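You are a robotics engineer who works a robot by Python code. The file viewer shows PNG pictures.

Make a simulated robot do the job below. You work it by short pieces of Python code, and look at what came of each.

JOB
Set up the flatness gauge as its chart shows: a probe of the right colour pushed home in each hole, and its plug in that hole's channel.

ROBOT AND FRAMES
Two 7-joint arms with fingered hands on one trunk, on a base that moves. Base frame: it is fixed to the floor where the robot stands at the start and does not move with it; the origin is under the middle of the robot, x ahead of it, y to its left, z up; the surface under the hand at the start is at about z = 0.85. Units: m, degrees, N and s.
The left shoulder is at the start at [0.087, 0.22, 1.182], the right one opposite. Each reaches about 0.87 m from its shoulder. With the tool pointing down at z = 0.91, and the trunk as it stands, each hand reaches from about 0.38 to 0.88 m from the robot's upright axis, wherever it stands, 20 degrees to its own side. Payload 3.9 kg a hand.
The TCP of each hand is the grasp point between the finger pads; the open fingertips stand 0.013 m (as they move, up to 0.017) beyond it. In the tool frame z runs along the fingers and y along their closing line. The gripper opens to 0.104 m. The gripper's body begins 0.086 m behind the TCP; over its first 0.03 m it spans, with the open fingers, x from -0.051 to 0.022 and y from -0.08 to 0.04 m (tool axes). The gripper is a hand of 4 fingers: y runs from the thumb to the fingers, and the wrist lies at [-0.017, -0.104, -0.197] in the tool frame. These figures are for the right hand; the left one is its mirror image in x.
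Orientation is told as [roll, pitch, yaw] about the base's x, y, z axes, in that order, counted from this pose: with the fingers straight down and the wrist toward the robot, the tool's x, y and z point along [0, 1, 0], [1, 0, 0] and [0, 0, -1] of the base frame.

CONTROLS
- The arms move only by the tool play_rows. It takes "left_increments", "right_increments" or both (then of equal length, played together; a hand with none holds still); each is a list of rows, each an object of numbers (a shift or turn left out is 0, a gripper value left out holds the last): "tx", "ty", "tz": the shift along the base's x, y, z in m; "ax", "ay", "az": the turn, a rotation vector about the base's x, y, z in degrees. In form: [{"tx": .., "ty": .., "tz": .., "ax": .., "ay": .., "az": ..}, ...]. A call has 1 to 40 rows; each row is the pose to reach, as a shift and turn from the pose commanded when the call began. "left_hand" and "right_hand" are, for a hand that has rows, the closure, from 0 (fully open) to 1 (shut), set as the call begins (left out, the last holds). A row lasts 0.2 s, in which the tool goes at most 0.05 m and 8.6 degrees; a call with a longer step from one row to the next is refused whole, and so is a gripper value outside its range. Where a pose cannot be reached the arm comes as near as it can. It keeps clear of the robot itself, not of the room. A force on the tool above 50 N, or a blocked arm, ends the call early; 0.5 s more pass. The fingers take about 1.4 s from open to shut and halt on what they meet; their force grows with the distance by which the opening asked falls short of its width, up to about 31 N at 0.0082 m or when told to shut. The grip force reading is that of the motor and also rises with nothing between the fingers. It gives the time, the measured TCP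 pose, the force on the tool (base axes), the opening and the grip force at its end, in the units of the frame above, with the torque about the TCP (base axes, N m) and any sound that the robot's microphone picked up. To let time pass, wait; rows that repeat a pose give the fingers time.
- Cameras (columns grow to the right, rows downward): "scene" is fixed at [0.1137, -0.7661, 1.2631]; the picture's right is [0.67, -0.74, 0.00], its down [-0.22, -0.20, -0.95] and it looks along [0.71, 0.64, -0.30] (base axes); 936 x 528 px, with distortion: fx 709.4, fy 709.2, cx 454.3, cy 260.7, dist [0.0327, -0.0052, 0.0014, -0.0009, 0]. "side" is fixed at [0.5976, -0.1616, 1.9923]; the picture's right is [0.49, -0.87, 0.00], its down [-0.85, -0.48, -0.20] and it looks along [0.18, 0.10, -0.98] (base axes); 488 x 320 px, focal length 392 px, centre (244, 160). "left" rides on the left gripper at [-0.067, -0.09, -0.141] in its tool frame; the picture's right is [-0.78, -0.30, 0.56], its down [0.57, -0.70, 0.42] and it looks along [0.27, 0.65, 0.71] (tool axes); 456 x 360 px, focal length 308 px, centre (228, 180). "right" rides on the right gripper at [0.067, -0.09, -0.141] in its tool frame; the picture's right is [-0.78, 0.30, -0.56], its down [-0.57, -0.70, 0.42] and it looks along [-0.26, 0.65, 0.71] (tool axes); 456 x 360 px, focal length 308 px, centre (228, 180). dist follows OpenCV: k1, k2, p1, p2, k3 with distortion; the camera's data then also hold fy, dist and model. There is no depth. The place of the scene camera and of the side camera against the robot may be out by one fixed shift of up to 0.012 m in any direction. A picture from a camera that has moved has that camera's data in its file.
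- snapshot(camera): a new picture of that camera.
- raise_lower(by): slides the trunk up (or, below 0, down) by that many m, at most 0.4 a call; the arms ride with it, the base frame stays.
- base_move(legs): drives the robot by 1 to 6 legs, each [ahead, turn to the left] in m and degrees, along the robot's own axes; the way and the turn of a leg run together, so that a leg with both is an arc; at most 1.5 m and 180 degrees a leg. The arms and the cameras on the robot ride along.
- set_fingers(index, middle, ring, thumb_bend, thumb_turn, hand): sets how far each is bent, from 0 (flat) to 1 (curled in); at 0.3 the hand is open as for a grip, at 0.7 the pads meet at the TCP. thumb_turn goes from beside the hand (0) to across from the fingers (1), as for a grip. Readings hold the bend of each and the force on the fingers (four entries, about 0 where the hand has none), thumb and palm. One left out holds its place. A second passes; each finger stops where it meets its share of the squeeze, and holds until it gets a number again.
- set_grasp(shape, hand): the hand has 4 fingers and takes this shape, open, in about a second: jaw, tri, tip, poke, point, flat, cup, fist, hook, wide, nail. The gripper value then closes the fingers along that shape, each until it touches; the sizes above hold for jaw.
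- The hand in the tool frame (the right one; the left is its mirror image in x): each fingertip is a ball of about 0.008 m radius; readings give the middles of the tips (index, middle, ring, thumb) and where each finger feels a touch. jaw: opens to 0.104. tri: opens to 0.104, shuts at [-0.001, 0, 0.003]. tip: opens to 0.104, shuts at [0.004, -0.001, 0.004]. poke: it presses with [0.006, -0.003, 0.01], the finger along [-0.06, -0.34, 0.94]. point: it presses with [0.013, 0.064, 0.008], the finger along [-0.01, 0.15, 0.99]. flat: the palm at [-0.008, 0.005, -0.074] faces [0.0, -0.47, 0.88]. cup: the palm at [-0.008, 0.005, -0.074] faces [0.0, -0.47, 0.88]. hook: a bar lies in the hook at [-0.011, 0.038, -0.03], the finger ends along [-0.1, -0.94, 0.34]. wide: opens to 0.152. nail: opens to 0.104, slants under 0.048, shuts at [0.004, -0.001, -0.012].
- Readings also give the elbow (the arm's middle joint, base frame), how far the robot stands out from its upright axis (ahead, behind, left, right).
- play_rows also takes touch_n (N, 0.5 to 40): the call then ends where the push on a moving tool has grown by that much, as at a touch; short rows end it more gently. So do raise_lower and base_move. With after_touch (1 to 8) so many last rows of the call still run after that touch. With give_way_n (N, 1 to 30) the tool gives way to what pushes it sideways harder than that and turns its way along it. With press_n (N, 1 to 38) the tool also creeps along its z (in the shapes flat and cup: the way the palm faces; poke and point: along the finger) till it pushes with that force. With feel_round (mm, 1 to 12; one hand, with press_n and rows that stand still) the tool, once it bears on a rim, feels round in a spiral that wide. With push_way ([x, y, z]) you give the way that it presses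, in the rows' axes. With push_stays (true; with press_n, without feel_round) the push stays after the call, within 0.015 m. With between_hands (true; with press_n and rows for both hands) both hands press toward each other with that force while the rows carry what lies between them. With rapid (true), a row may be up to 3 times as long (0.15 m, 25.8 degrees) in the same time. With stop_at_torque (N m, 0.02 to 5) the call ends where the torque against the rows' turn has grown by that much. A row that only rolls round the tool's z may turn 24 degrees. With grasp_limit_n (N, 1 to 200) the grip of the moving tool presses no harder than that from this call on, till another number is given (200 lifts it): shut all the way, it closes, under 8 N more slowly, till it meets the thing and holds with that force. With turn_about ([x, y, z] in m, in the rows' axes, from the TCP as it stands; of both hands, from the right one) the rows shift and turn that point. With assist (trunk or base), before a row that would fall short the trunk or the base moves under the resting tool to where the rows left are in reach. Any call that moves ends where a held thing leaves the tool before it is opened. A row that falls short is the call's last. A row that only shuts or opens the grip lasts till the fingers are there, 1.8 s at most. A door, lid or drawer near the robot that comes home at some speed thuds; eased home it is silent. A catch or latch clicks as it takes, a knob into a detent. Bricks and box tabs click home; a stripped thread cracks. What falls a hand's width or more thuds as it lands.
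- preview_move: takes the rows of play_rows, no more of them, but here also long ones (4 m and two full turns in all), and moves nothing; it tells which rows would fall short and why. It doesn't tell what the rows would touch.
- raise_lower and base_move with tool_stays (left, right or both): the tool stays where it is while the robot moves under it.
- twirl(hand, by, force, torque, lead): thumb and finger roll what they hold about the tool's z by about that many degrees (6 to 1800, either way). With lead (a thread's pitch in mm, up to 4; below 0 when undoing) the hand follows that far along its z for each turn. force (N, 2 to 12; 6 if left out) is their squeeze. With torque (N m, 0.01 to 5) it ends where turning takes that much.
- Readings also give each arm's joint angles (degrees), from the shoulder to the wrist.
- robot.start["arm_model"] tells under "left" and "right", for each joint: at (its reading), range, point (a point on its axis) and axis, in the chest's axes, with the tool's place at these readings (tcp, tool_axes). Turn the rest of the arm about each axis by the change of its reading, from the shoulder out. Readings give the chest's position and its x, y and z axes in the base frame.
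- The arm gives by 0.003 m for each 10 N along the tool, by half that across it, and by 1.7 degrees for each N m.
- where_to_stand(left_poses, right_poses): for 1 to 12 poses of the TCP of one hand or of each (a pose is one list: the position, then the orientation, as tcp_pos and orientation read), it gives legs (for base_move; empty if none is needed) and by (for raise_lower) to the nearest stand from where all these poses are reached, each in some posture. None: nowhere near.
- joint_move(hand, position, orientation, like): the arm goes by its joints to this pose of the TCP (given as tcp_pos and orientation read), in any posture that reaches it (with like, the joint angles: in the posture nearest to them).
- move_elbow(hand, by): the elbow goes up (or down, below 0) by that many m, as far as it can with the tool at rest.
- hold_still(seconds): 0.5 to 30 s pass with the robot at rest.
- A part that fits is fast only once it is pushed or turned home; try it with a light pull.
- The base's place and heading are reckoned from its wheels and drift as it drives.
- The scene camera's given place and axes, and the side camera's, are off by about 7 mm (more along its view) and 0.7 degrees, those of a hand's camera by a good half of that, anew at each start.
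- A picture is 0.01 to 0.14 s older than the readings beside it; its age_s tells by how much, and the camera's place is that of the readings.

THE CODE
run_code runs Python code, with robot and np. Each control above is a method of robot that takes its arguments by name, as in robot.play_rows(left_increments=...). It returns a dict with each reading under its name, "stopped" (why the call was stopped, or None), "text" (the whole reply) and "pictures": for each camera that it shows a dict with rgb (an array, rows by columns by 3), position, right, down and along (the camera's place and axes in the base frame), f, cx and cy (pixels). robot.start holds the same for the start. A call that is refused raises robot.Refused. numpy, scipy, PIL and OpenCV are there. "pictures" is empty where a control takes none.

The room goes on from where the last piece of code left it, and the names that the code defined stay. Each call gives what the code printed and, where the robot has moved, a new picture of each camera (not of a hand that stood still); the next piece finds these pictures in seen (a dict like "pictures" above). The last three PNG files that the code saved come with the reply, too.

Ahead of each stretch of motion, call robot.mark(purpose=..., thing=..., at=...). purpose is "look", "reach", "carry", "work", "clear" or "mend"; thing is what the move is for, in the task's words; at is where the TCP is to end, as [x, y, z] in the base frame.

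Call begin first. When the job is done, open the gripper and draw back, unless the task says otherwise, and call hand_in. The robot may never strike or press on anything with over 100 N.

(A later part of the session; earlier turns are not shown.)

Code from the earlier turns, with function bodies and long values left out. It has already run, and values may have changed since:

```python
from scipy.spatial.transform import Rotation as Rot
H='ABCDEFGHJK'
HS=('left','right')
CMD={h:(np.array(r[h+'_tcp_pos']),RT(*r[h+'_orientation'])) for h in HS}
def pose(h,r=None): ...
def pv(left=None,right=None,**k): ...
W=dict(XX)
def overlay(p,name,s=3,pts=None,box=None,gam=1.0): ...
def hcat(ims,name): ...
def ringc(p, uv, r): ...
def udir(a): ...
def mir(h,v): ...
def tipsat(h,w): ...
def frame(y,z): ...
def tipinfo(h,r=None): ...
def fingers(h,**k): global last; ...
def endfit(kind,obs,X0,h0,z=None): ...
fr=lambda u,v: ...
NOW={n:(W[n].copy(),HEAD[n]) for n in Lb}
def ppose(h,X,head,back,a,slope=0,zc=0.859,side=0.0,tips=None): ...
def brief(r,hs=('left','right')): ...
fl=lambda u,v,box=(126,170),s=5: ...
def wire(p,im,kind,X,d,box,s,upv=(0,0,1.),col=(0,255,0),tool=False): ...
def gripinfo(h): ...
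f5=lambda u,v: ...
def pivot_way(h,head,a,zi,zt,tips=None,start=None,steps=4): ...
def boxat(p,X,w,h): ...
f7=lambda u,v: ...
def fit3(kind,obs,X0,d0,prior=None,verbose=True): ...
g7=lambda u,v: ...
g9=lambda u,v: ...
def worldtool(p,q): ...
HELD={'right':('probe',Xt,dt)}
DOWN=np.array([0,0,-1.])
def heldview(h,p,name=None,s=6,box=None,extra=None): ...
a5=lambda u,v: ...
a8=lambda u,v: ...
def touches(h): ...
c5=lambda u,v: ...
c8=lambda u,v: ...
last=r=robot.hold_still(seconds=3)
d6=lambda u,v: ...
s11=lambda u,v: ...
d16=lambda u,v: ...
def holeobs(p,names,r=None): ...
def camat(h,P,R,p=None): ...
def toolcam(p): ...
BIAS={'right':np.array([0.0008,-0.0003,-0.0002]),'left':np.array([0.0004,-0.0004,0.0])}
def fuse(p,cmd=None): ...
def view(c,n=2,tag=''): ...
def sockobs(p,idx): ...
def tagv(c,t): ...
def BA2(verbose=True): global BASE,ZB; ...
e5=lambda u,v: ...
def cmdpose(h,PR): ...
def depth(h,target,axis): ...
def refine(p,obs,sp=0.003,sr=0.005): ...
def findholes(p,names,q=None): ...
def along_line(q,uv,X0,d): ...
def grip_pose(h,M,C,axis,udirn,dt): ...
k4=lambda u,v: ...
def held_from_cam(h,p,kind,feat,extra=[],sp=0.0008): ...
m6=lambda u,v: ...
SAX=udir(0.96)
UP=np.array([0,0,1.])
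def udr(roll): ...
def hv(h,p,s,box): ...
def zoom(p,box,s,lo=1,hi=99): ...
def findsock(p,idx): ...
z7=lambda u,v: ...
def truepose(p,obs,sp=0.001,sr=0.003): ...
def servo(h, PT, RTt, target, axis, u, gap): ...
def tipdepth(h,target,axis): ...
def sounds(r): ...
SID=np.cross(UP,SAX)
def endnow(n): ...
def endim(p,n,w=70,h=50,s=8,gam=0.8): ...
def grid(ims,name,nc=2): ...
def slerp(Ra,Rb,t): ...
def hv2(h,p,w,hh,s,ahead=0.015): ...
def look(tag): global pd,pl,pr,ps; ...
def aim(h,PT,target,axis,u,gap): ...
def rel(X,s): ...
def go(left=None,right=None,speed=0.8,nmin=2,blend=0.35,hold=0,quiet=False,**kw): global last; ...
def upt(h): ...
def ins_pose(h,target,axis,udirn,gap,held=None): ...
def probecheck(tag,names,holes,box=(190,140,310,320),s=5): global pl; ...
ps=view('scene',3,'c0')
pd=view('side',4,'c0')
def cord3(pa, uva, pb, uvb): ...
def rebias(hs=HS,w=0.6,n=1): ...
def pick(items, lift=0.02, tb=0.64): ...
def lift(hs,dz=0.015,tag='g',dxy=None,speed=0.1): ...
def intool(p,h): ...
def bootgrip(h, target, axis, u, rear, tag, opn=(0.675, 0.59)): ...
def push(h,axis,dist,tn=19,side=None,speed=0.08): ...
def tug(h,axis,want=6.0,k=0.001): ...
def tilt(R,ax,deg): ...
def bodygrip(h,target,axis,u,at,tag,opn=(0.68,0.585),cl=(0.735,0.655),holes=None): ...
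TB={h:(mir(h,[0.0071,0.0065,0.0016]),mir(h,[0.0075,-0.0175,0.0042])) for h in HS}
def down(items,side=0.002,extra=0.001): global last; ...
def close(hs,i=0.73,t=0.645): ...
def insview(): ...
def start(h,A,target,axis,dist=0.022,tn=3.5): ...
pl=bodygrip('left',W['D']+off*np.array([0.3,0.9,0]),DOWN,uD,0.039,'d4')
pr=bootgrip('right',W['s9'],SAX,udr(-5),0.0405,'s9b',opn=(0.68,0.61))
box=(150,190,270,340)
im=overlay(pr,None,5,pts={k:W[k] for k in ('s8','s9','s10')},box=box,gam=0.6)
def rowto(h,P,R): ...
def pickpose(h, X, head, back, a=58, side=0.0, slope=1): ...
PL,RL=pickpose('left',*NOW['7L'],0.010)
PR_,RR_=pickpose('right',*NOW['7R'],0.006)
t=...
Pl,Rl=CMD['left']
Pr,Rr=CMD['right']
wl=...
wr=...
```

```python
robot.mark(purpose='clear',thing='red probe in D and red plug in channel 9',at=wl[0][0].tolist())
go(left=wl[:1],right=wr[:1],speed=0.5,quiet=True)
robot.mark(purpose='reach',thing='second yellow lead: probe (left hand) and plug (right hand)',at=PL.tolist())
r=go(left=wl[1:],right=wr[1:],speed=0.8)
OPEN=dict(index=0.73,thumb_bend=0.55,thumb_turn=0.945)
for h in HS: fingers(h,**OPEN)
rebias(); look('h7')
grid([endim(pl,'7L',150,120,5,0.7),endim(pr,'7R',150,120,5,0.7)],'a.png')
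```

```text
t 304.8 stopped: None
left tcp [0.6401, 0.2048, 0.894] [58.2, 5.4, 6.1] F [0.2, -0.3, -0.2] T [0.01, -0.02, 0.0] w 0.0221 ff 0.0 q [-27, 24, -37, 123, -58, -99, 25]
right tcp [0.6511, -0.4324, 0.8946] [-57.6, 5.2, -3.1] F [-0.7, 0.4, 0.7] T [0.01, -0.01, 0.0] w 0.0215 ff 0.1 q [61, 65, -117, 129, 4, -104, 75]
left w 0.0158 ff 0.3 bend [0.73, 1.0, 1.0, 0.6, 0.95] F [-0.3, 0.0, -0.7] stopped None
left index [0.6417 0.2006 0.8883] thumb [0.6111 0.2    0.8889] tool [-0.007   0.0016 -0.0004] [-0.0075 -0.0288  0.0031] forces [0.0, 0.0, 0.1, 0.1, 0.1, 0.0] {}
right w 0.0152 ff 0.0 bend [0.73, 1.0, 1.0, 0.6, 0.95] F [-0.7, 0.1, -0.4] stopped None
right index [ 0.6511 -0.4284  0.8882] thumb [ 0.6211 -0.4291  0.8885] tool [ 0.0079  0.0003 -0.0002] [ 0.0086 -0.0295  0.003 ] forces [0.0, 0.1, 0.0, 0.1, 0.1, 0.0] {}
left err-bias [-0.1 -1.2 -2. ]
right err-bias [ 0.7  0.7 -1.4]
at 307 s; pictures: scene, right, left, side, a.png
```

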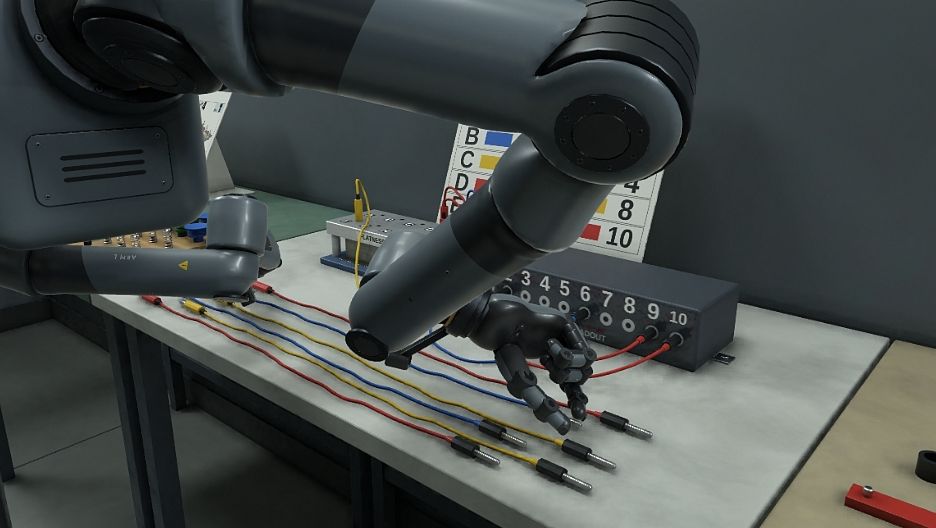

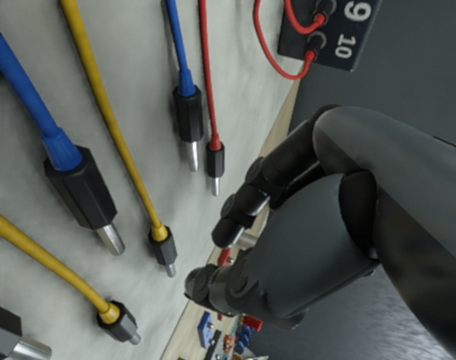

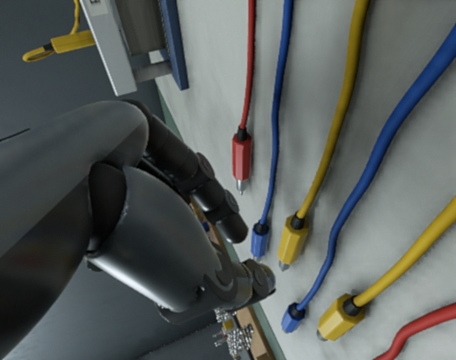

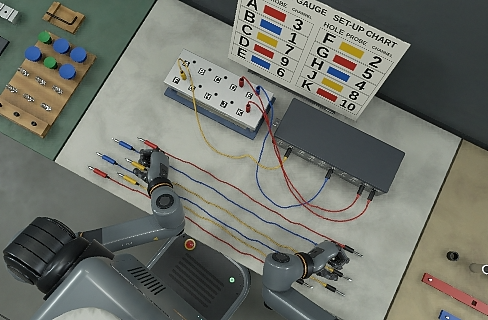

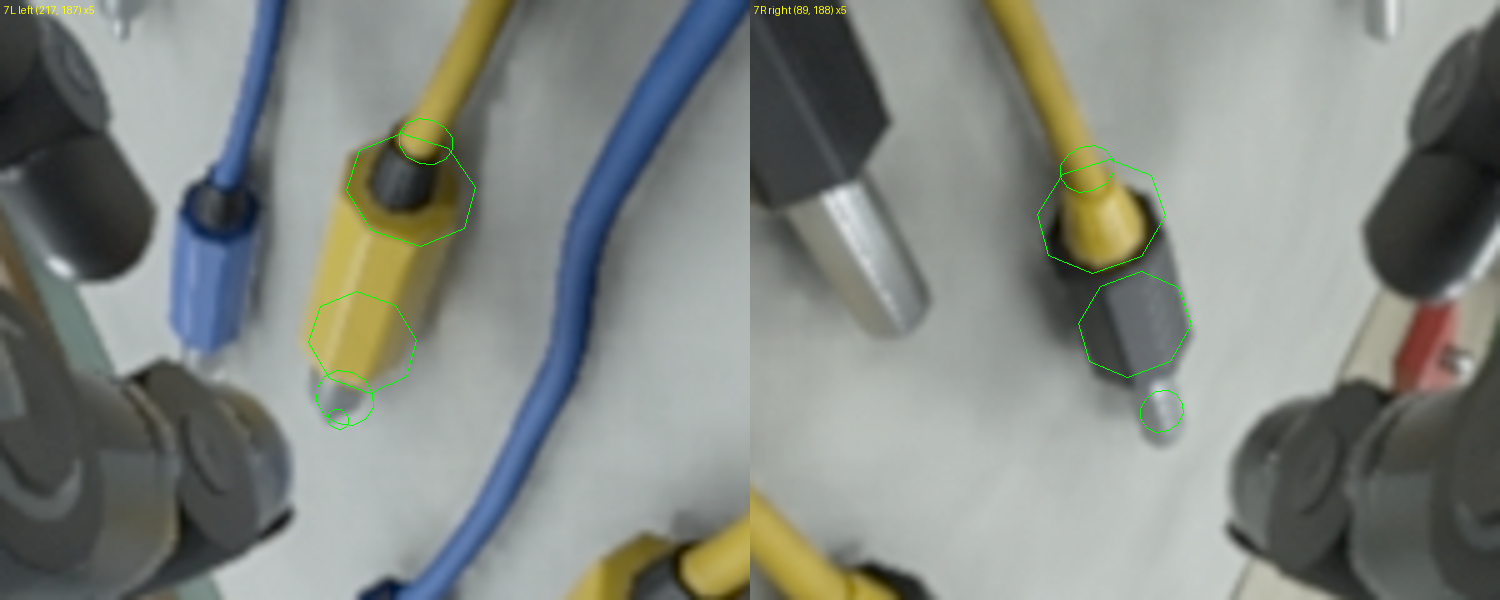

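```python
def down(items,side=0.0005,tn=1.5):
    T={h:pickpose(h,*NOW[n],back,side=side) for h,(n,back) in items.items()}
    go(**{h:([(P+UP*0.018,R)] if np.linalg.norm((P-CMD[h][0])[:2])>0.004 else [])+[(P+UP*0.003,R)] for h,(P,R) in T.items()},speed=0.3,blend=0.1,quiet=True)
    for h,(P,R) in T.items():
        r=go(**{h:[(P-UP*0.006,R)]},speed=0.06,touch_n=tn); print('dz',np.round(1000*(CMD[h][0]-P),1),r[h+'_finger forces']); touches(h); tipinfo(h)
    return T
def nudge(n,dx,dy=0): NOW[n]=(NOW[n][0]+np.array([dx,dy,0]),NOW[n][1])
nudge('7L',0.0007); nudge('7R',-0.0012)
T=down({'left':('7L',0.010),'right':('7R',0.006)}); print([last[h+'_wrist_force'] for h in HS])
```

```text
t 308.9 stopped: stopped in row 4 (left hand): the force on the tool changed by as much as was asked; the commanded pose now lies on the row's line, as far along as the tool got
left tcp [0.6416, 0.2051, 0.8635] [58.1, 5.4, 6.1] F [-0.5, 0.0, 0.1] T [0.01, -0.02, -0.02] w 0.0155 ff 0.7 q [-27, 24, -37, 118, -58, -97, 28]
dz [ 0.   0.  -2.7] [0.0, 0.0, 0.1, 0.1, 0.4, 0.1]
left touch world [None, None, None, [0.6077, 0.205, 0.8502]]
left index [0.643 0.201 0.858] thumb [0.6125 0.2006 0.8582] tool [-0.0068  0.0015 -0.0008] [-0.0075 -0.0288  0.0031] forces [0.0, 0.0, 0.1, 0.1, 0.4, 0.1] {'left_touch': [None, None, None, [-0.0121, -0.0323, 0.0117]]}
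t 310.4 stopped: stopped in row 5 (right hand): the force on the tool changed by as much as was asked; the commanded pose now lies on the row's line, as far along as the tool got
right tcp [0.6517, -0.4326, 0.8637] [-57.7, 5.2, -3.1] F [-0.6, 1.2, 1.5] T [-0.02, 0.01, 0.0] w 0.0155 ff 0.7 q [58, 62, -117, 124, 2, -102, 77]
dz [ 0.   0.  -2.5] [1.3, 0.0, 0.0, 0.1, 0.2, 0.0]
right touch world [[0.6506, -0.4344, 0.8492], None, None, None]
right index [ 0.6516 -0.4282  0.8571] thumb [ 0.6213 -0.4294  0.8587] tool [ 0.0079  0.0003 -0.0002] [ 0.0074 -0.03    0.0028] forces [1.3, 0.0, 0.0, 0.1, 0.2, 0.0] {'right_touch': [[0.0113, 0.0003, 0.0094], None, None, None]}
[[0.2, 0.1, -0.2], [-0.6, 1.2, 1.5]]
at 310 s; pictures: scene, right, left, side
```

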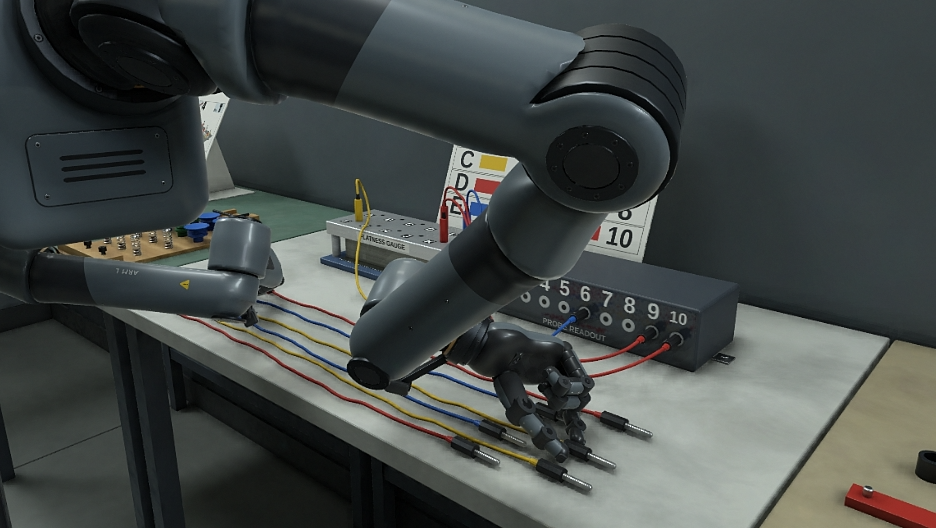

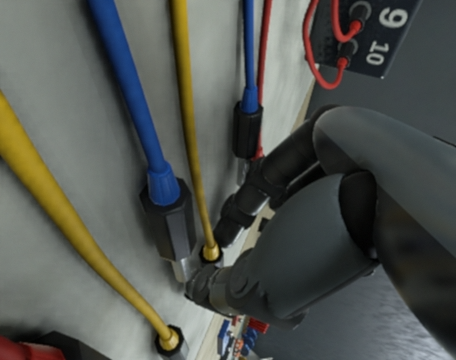

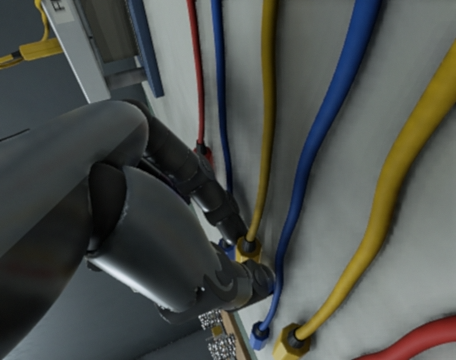

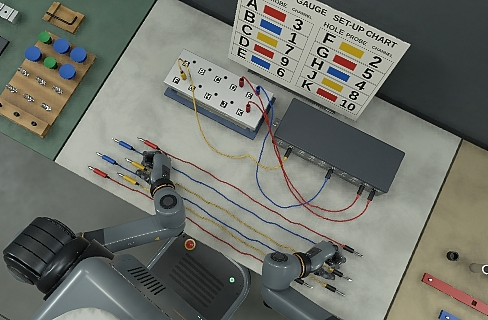

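```python
def close(hs,t=0.632):
    for h in hs: fingers(h,thumb_bend=t); gripinfo(h); touches(h)
close(HS)
```

```text
left w 0.0092 ff 13.7 bend [0.72, 1.0, 1.0, 0.6, 0.96] F [1.2, 0.6, 3.1] stopped None
left index [0.6453 0.2013 0.8571] thumb [0.621  0.1997 0.8584] tool [-0.0074  0.0042  0.0007] [-0.0076 -0.0202  0.002 ] forces [15.3, 0.0, 0.1, 0.0, 12.7, 0.0] {'left_touch': [[-0.0082, 0.0005, 0.0028], None, None, [-0.0079, -0.0147, 0.003]]}
left pinch centre [-0.0075 -0.008   0.0014] line [ 0.0082  0.9986 -0.0532] contacts [([-0.8, -3.7, 2.1], 28), ([-0.3, 5.5, 1.0], 14)]
left touch world [[0.6414, 0.2022, 0.8556], None, None, [0.6263, 0.2009, 0.8571]]
right w 0.0098 ff 11.6 bend [0.72, 1.0, 1.0, 0.62, 0.95] F [0.4, -1.4, 5.1] stopped None
right index [ 0.6566 -0.4295  0.859 ] thumb [ 0.631  -0.4296  0.8597] tool [0.007  0.0045 0.0005] [ 0.0075 -0.021   0.0026] forces [10.3, 0.0, 0.1, 0.0, 12.8, 0.0] {'right_touch': [[0.0079, 0.0003, 0.002], None, None, [0.0093, -0.016, 0.0053]]}
right pinch centre [ 0.0072 -0.0083  0.0015] line [-0.0195  0.9964 -0.0821] contacts [([0.9, -4.2, 1.5], 18), ([1.8, 5.0, 2.7], 38)]
right touch world [[0.6523, -0.4301, 0.8579], None, None, [0.6357, -0.4312, 0.8563]]
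at 313 s; pictures: scene, right, left, side
```

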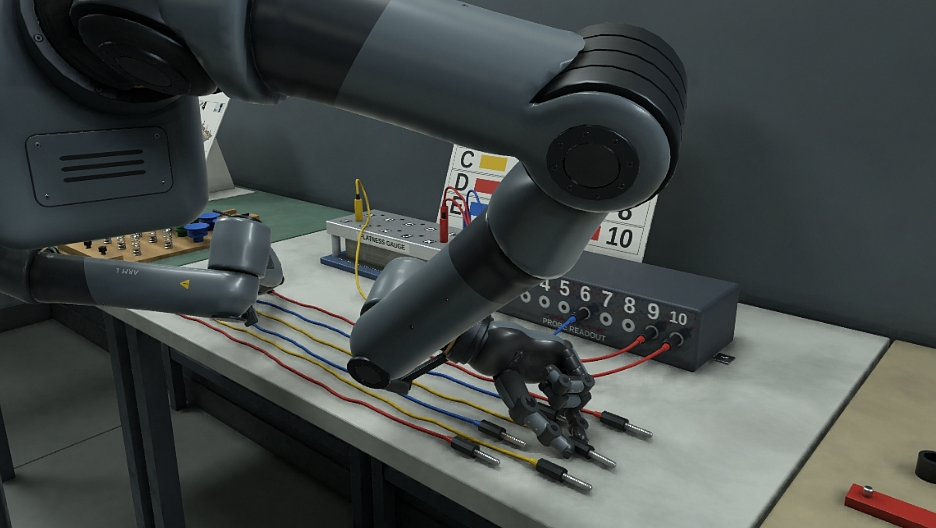

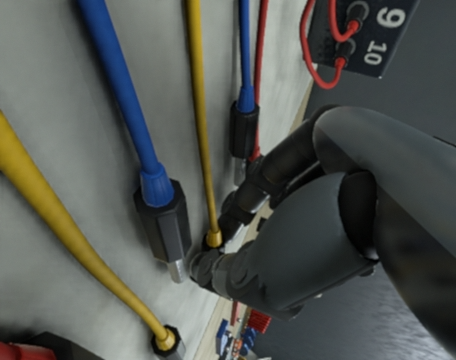

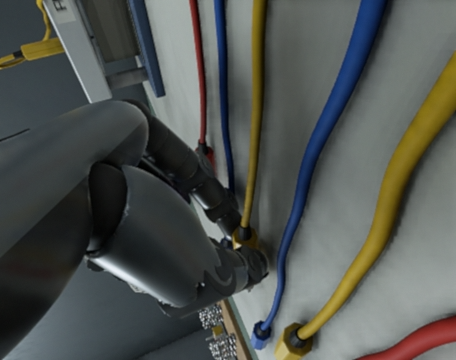

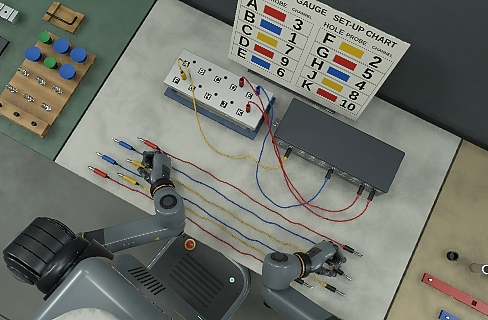

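```python
robot.mark(purpose='carry',thing='yellow lead: probe to hole J, plug to channel 8',at=[0.912,0.06,0.99])
def lift(hs,dz=0.02,tag='g',speed=0.1):
    dxy={'left':np.array([0,-0.004,0]),'right':np.array([0,0.002,0])}
    r=go(**{h:[(CMD[h][0]+UP*dz+dxy[h],CMD[h][1])] for h in hs},speed=speed)
    for h in hs: gripinfo(h); print(r[h+'_finger forces'],r[h+'_bend'])
    rebias(hs,w=0.6); look(tag)
    hcat([zoom(pl,(215,195,280,305),8),zoom(pr,(180,195,245,305),8)],'a.png')
    global BX
    BX={'rs':boxat(ps,pose('right')[0]+np.array([0,-0.025,-0.01]),80,50),'rd':boxat(pd,pose('right')[0]+np.array([0,-0.025,-0.01]),40,35),'ld':boxat(pd,pose('left')[0]+np.array([0,0.03,-0.01]),40,35),'ls':boxat(ps,pose('left')[0]+np.array([0,0.03,-0.01]),80,50)}
    print(BX); grid([zoom(ps,BX['rs'],10),zoom(pd,BX['rd'],14),zoom(ps,BX['ls'],10),zoom(pd,BX['ld'],14)],'b.png',2)
lift(HS,tag='g7')
```

```text
t 314.3 stopped: None
left tcp [0.6402, 0.2, 0.8843] [58.2, 5.2, 6.1] F [-1.0, 0.2, -0.4] T [0.0, 0.02, 0.02] w 0.0091 ff 13.7 q [-27, 23, -38, 121, -58, -99, 26]
right tcp [0.6499, -0.4304, 0.8833] [-57.6, 5.1, -3.1] F [0.0, -0.4, -0.6] T [-0.01, 0.01, -0.01] w 0.0096 ff 8.2 q [59, 64, -116, 127, 3, -104, 75]
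left pinch centre [-0.0075 -0.008   0.0014] line [ 0.0082  0.9986 -0.0532] contacts [([0.4, -6.1, 0.0], 5), ([-1.9, 4.9, 0.6], 24)]
[13.0, 0.0, 0.1, 0.0, 12.7, 0.0] [0.72, 1.0, 1.0, 0.6, 0.96]
right pinch centre [ 0.0062 -0.0107  0.0024] line [ 0.0675  0.9689 -0.2382] contacts [([0.8, -5.6, 2.7], 16), ([1.0, 5.9, -0.4], 11)]
[8.3, 0.0, 0.0, 0.0, 8.5, 0.0] [0.73, 1.0, 1.0, 0.69, 0.98]
left err-bias [-1.3 -1.7  0.8]
right err-bias [ 0.2  1.1 -0.4]
{'rs': (559, 411, 639, 461), 'rd': (326, 255, 366, 290), 'ld': (114, 140, 154, 175), 'ls': (182, 259, 262, 309)}
at 314 s; pictures: scene, right, left, side, a.png, b.png
```

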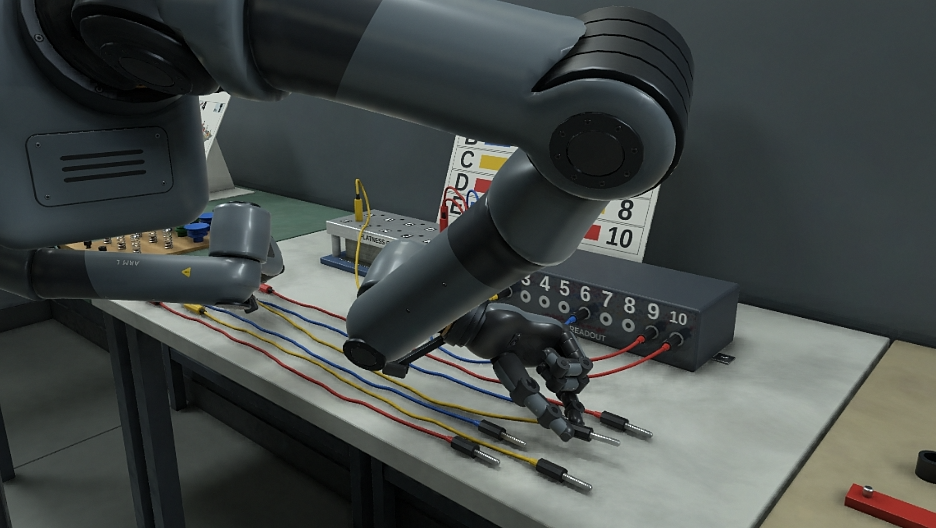

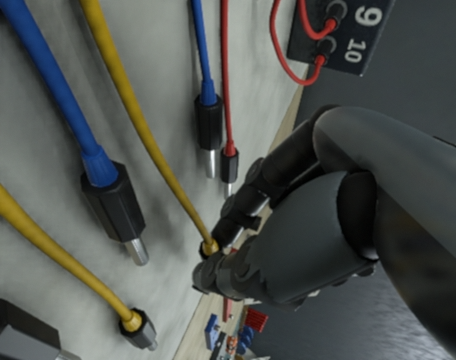

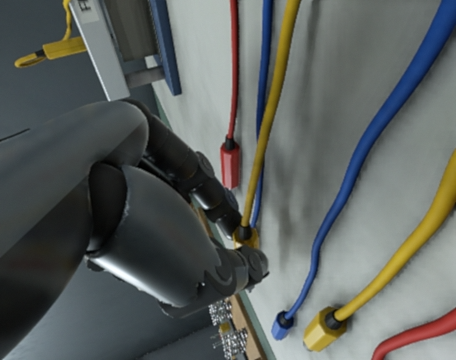

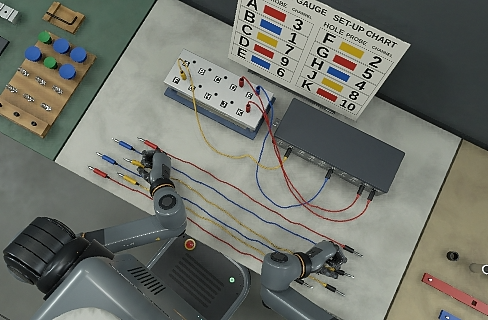

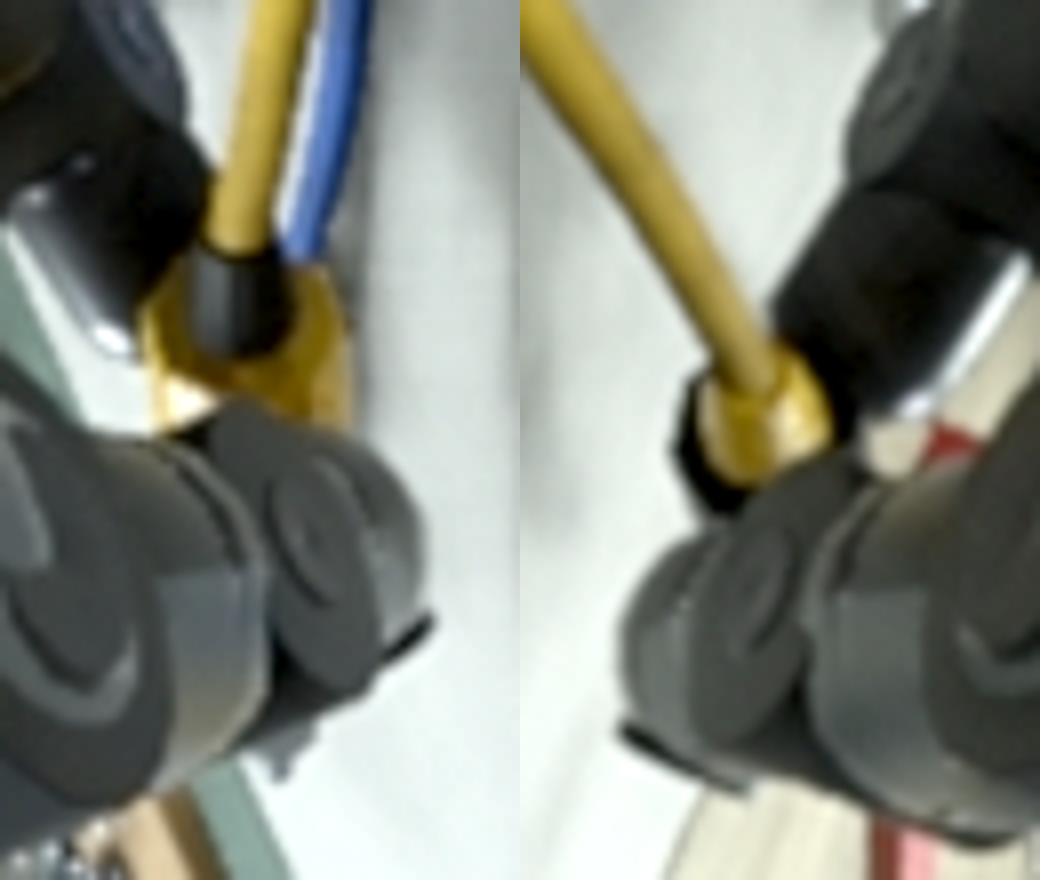

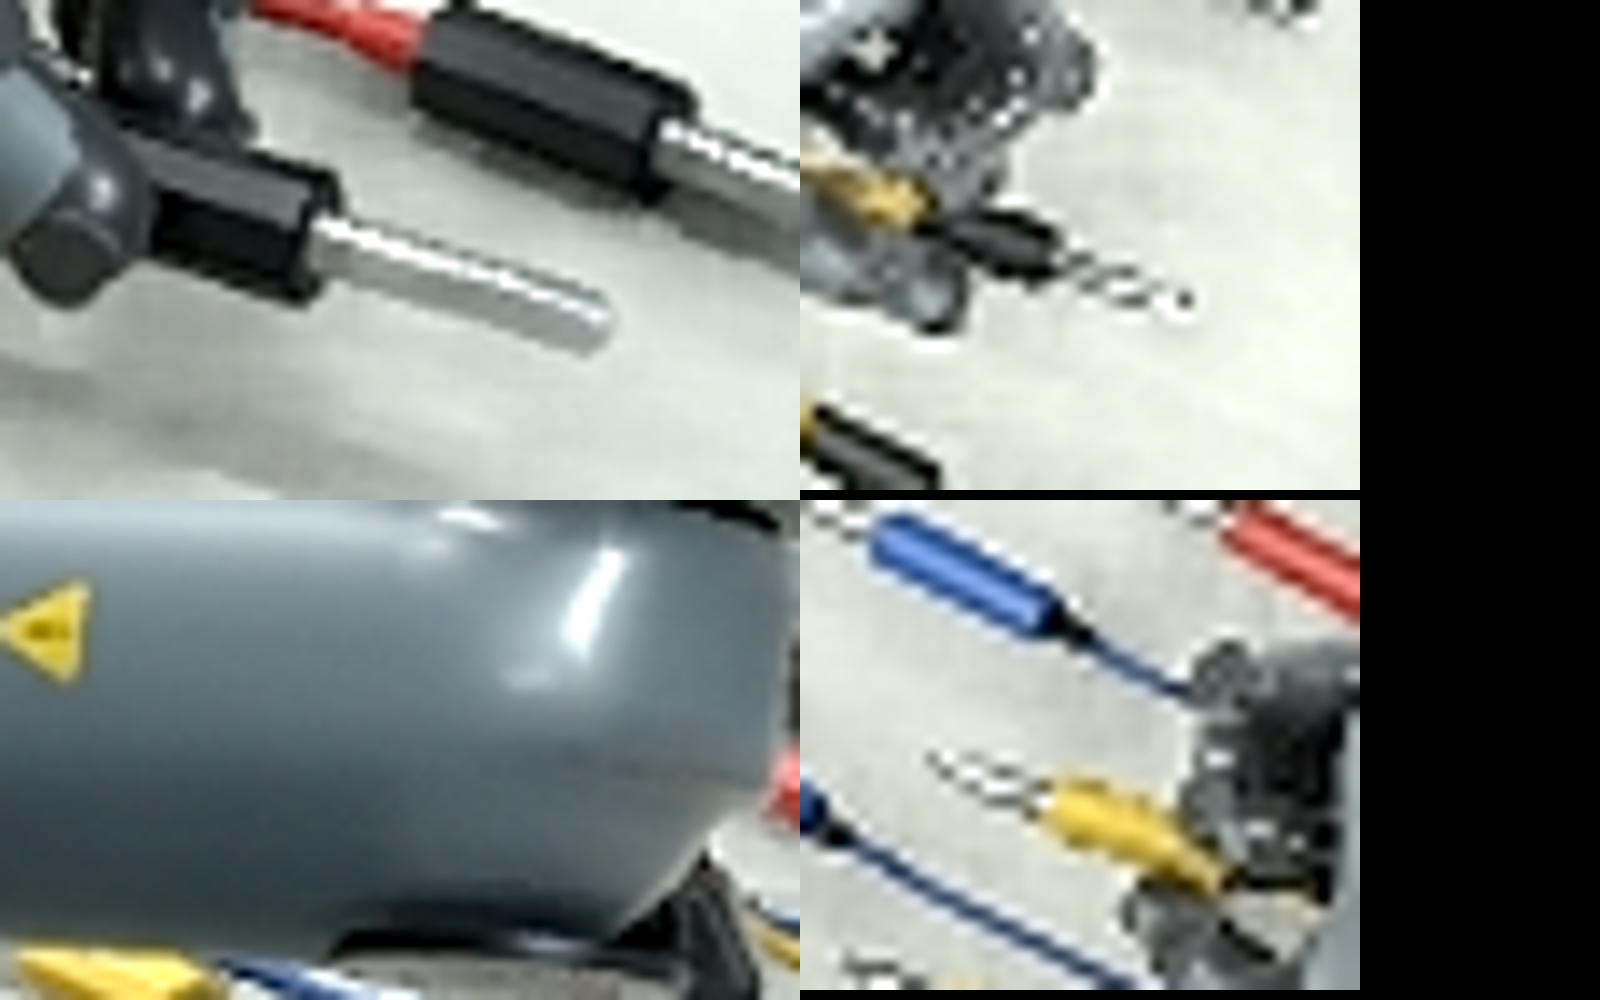

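```python
held_from_cam('left',pl,'probe',[('rear',(245.4,235.3),1.0),('boot',(245.1,225.3),1.0),('tip',(250.3,291),1.0)],extra=[(intool(pd,'left'),'front',(131.6,161.9),1.5),(intool(pd,'left'),'tip',(123.1,158.4),1.5)],sp=0.0015)
held_from_cam('right',pr,'plug',[('rear',(210.6,248.8),1.0),('boot',(208.8,241.5),1.0)],extra=[(intool(ps,'right'),'front',(590.8,435.2),2.0),(intool(ps,'right'),'tip',(618.8,443.3),2.0),(intool(pd,'right'),'front',(344.6,273.3),1.5),(intool(pd,'right'),'tip',(353.8,276.7),1.5)],sp=0.0015)
print(HELD); insview()
print({k:np.round(v,4).tolist() for k,v in W.items() if k in H or k[0]=='s'}); print(SAX,SID)
```

```text
probe [-0.0023 -0.0077  0.0135] [ 0.5147 -0.0499  0.8559] [ 0.3  0.6 -0.3 -0.4 -0.1 -0.   0.2 -0.1  0.2  0.2  0.3 -0.1 -0.2]
pinch along -13.1 off [ 1.5 -0.2 -0.9] tilt 59.0
plug [ 0.0043 -0.0083  0.0099] [-0.5613  0.2181  0.7983] [ 0.3 -0.5  0.   0.5 -0.  -0.1 -0.  -0.2 -0.5  0.4  0.1  0.6 -0.9  0.  -0.6]
pinch along -7.6 off [-2.3  0.  -1.6] tilt 54.9
{'right': ('plug', array([ 0.0043, -0.0083,  0.0099]), array([-0.5613,  0.2181,  0.7983])), 'left': ('probe', array([-0.0023, -0.0077,  0.0135]), array([ 0.5147, -0.0499,  0.8559]))}
{'A': [0.9666, 0.2097, 0.93], 'B': [0.9674, 0.1577, 0.93], 'C': [0.9683, 0.1057, 0.93], 'D': [0.9692, 0.0537, 0.93], 'E': [0.9701, 0.0017, 0.93], 'F': [0.9086, 0.2087, 0.93], 'G': [0.9095, 0.1567, 0.93], 'H': [0.9103, 0.1047, 0.93], 'J': [0.9112, 0.0527, 0.93], 'K': [0.9121, 0.0007, 0.93], 's1': [0.881, -0.1234, 0.89], 's2': [0.8816, -0.1564, 0.89], 's3': [0.8822, -0.1894, 0.89], 's4': [0.8827, -0.2224, 0.89], 's5': [0.8833, -0.2554, 0.89], 's6': [0.8838, -0.2884, 0.89], 's7': [0.8844, -0.3214, 0.89], 's8': [0.8849, -0.3544, 0.89], 's9': [0.8855, -0.3874, 0.89], 's10': [0.886, -0.4204, 0.89]}
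[0.9999 0.0168 0.    ] [-0.0168  0.9999  0.    ]
at 314 s; pictures: a.png, b.png
```

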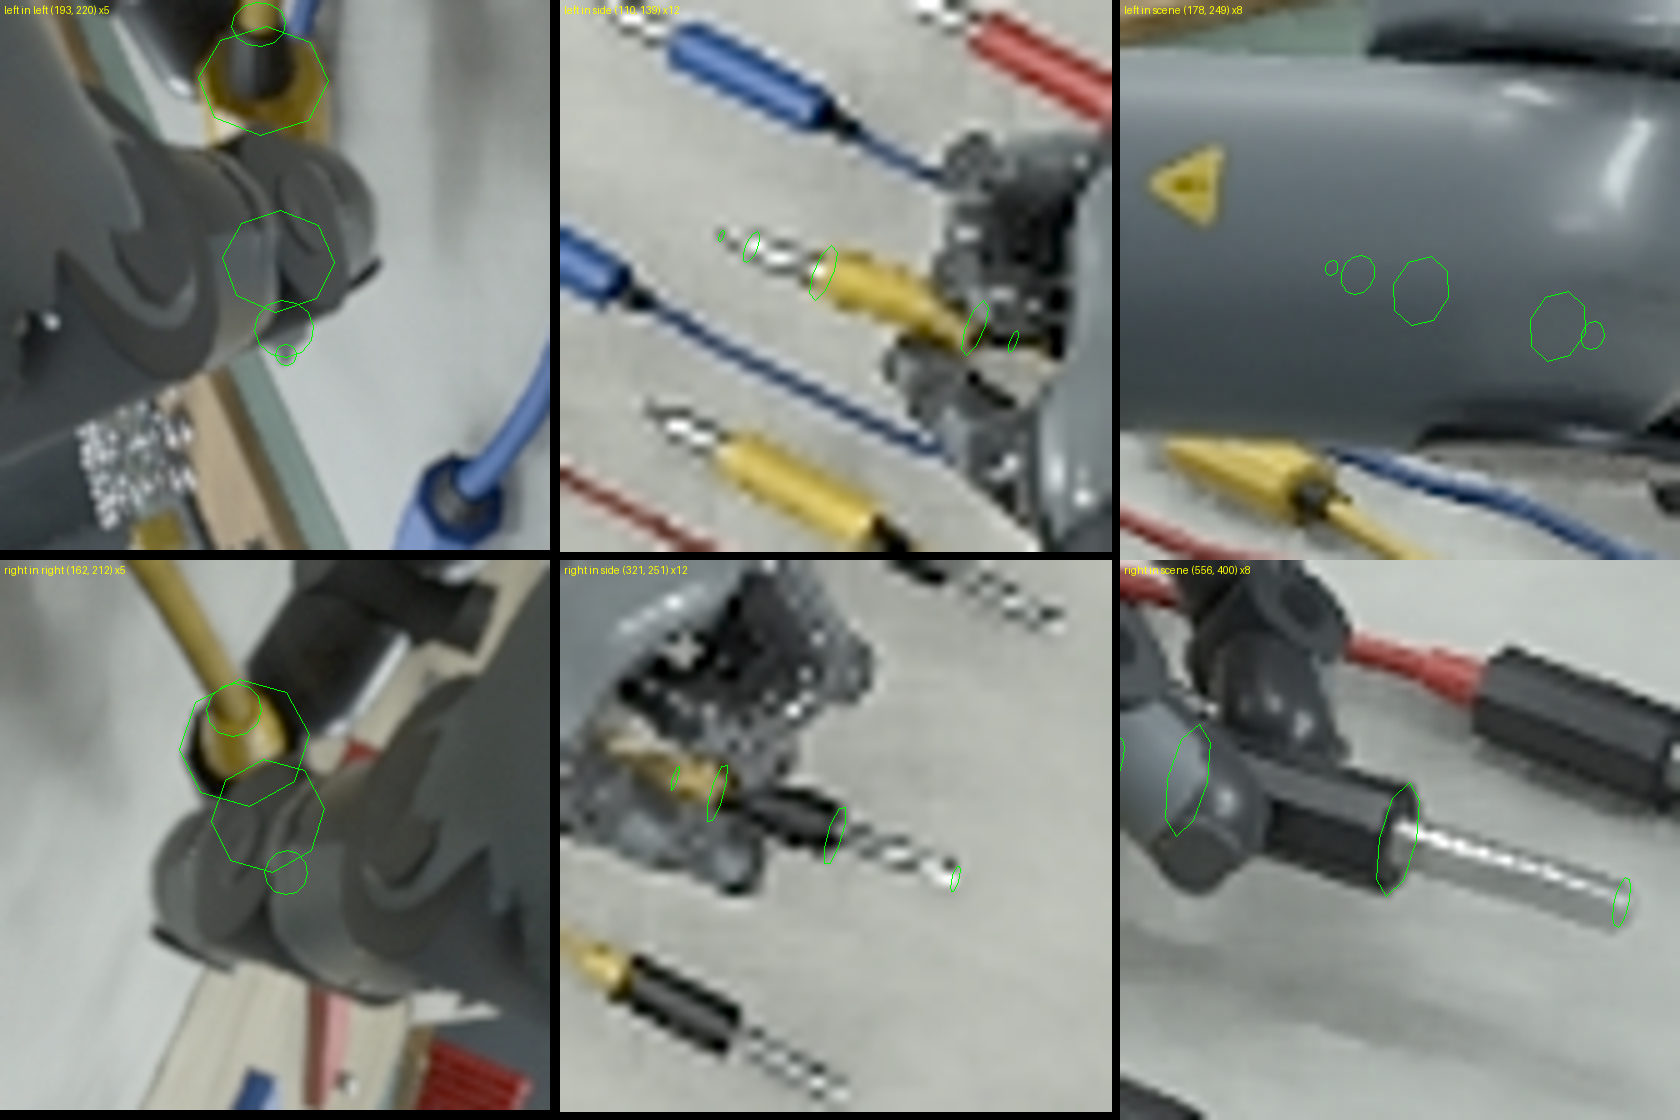

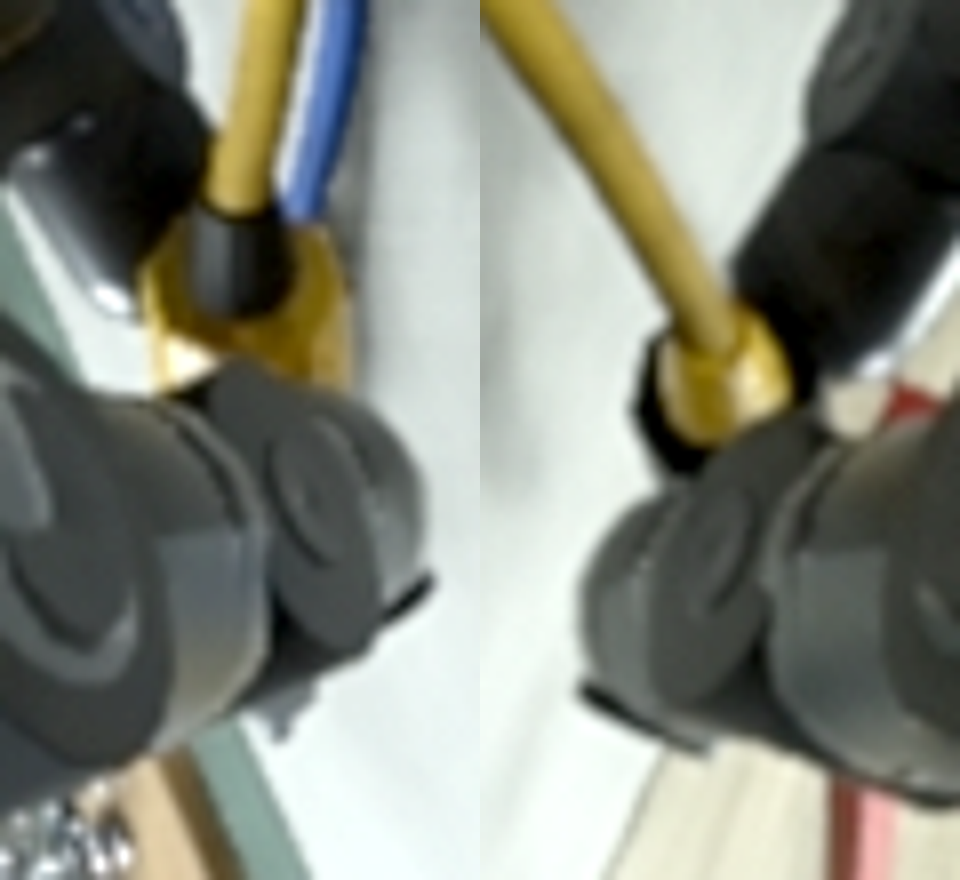

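```python
from PIL import Image
Image.fromarray(ps['rgb']).resize((1404,792),Image.LANCZOS).save('a.png')
Image.fromarray(pd['rgb']).resize((1464,960),Image.LANCZOS).save('b.png')
uL=udir(98); uR=udr(-5)
TL=cmdpose('left',ins_pose('left',W['J'],DOWN,uL,0.010)); TR=cmdpose('right',ins_pose('right',W['s8'],SAX,uR,0.008))
print(TL[0],TR[0],CMD['left'][0],CMD['right'][0])
print(np.degrees(Rot.from_matrix(TL[1]@CMD['left'][1].T).as_rotvec()),np.degrees(Rot.from_matrix(TR[1]@CMD['right'][1].T).as_rotvec()))
```

```text
[0.9136 0.0668 1.0002] [ 0.8194 -0.3448  0.8967] [0.6372 0.2049 0.8865] [ 0.6387 -0.4306  0.8819]
[-87.8462 -17.1018   3.2291] [ 1.4676  1.7752 81.5515]
at 314 s; pictures: a.png, b.png
```

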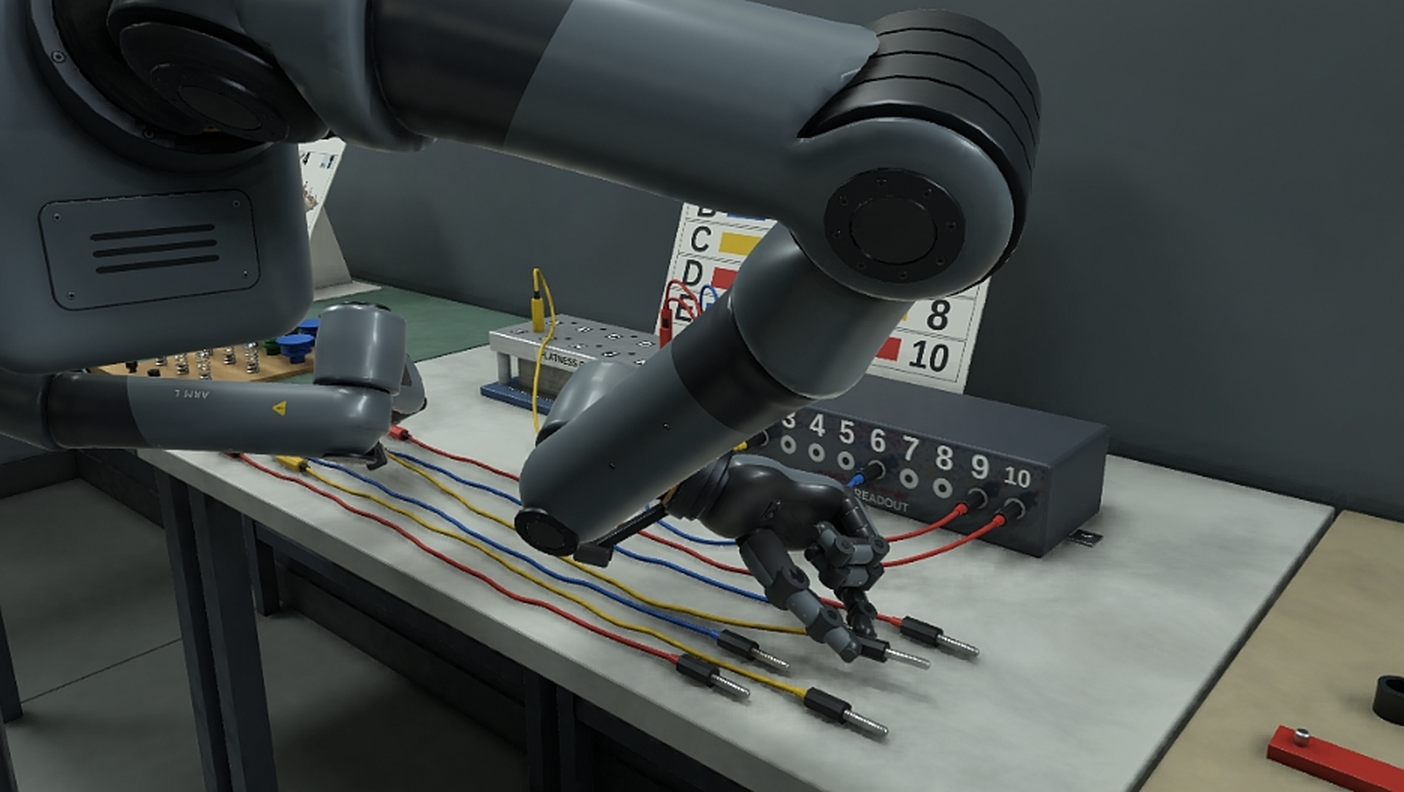

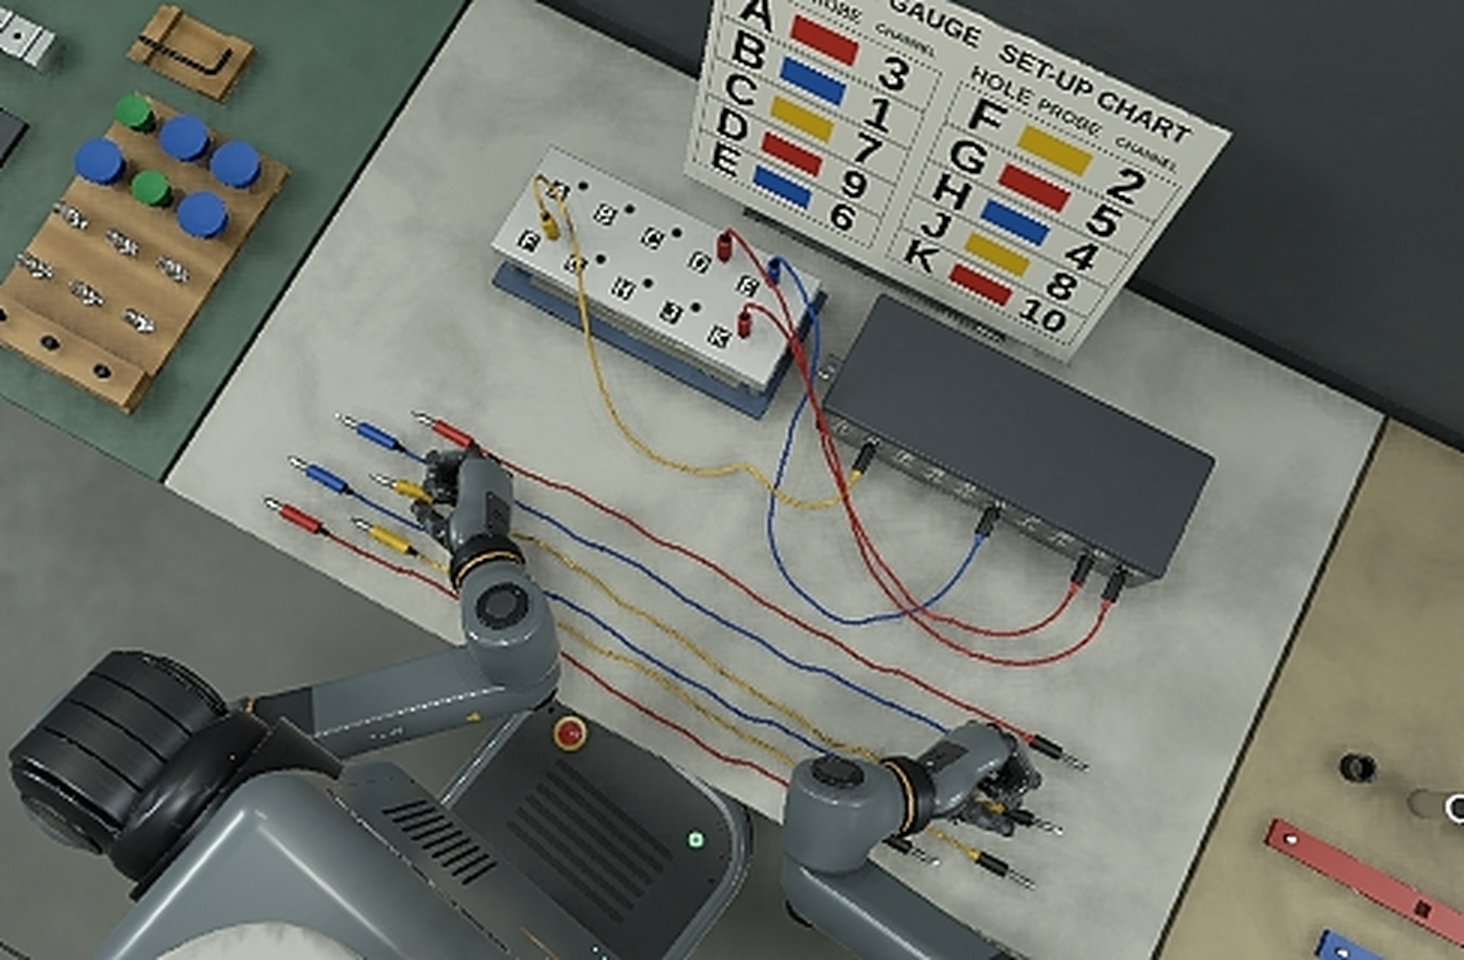

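```python
RL0,RR0=CMD['left'][1],CMD['right'][1]
wl=[(np.array([0.665,0.175,0.955]),slerp(RL0,TL[1],0.15)),(np.array([0.76,0.085,1.025]),slerp(RL0,TL[1],0.65)),(np.array([0.875,0.067,1.035]),TL[1]),(TL[0]+UP*0.018,TL[1]),TL]
wr=[(np.array([0.655,-0.41,0.945]),slerp(RR0,TR[1],0.12)),(np.array([0.71,-0.365,0.965]),slerp(RR0,TR[1],0.6)),(np.array([0.775,-0.346,0.945]),TR[1]),(TR[0]-SAX*0.015+UP*0.004,TR[1]),TR]
pv(left=wl,right=wr,speed=0.65)
```

```text
rows 19
every row is in reach
left fingertips at the last pose, as now bent (base frame): [[0.922, 0.056, 1.001], [0.903, 0.099, 1.04], [0.898, 0.117, 1.034], [0.899, 0.052, 1.0]]
right fingertips at the last pose, as now bent (base frame): [[0.827, -0.343, 0.893], [0.791, -0.34, 0.94], [0.798, -0.342, 0.959], [0.828, -0.368, 0.894]]
at 314 s; pictures: scene, side
```

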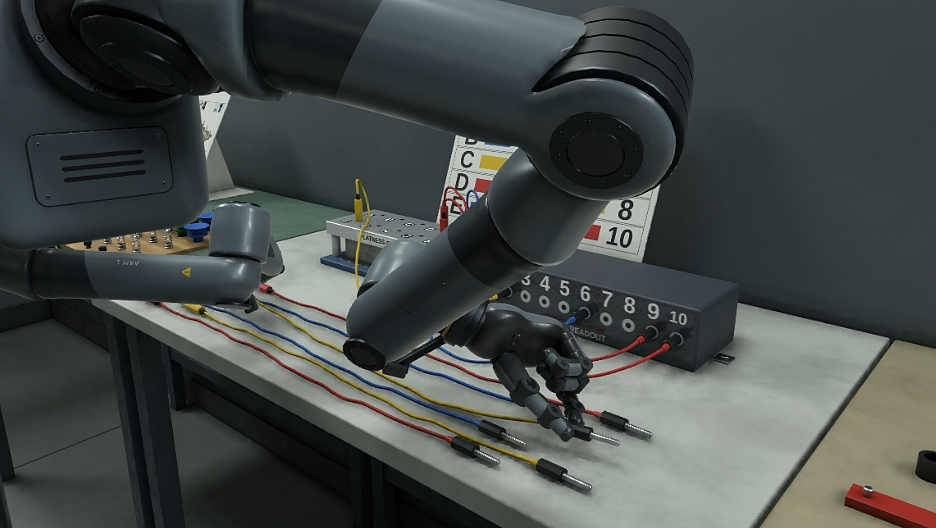

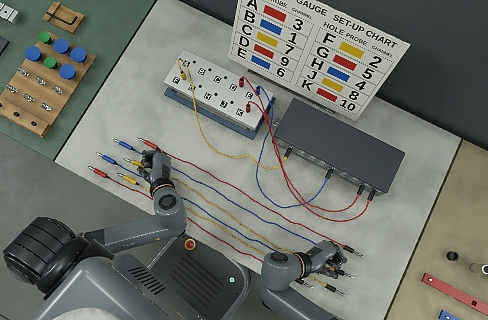

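```python
robot.mark(purpose='carry',thing='yellow lead: probe to hole J, plug to channel 8',at=[float(x) for x in TL[0]])
go(left=wl,right=wr,speed=0.65); gripinfo('left'); gripinfo('right'); rebias(w=0.5); look('j1'); insview()
```

```text
t 318.7 stopped: None
left tcp [0.9169, 0.0631, 0.9976] [-30.9, -3.0, 7.5] F [-0.1, -0.3, 0.2] T [0.01, -0.03, -0.01] w 0.009 ff 12.4 q [7, 12, 1, 118, 20, -75, 37]
right tcp [0.8298, -0.3438, 0.8977] [-55.4, 5.6, 78.6] F [-0.3, 0.5, -0.3] T [-0.01, 0.02, 0.0] w 0.0092 ff 7.8 q [67, 74, -106, 99, -88, -14, 102]
left pinch centre [-0.0075 -0.008   0.0014] line [ 0.0082  0.9986 -0.0532] contacts [([-0.7, -5.3, 0.7], 8), ([-1.6, 5.7, 0.9], 20)]
right pinch centre [ 0.0065 -0.01    0.0026] line [ 0.0461  0.9634 -0.2639] contacts [([0.8, -5.4, 2.8], 16), ([2.5, 3.5, 0.1], 36)]
left err-bias [-0.2  0.6 -0.2]
right err-bias [-0.8  1.3 -0.5]
at 319 s; pictures: scene, right, left, side, a.png, b.png
```

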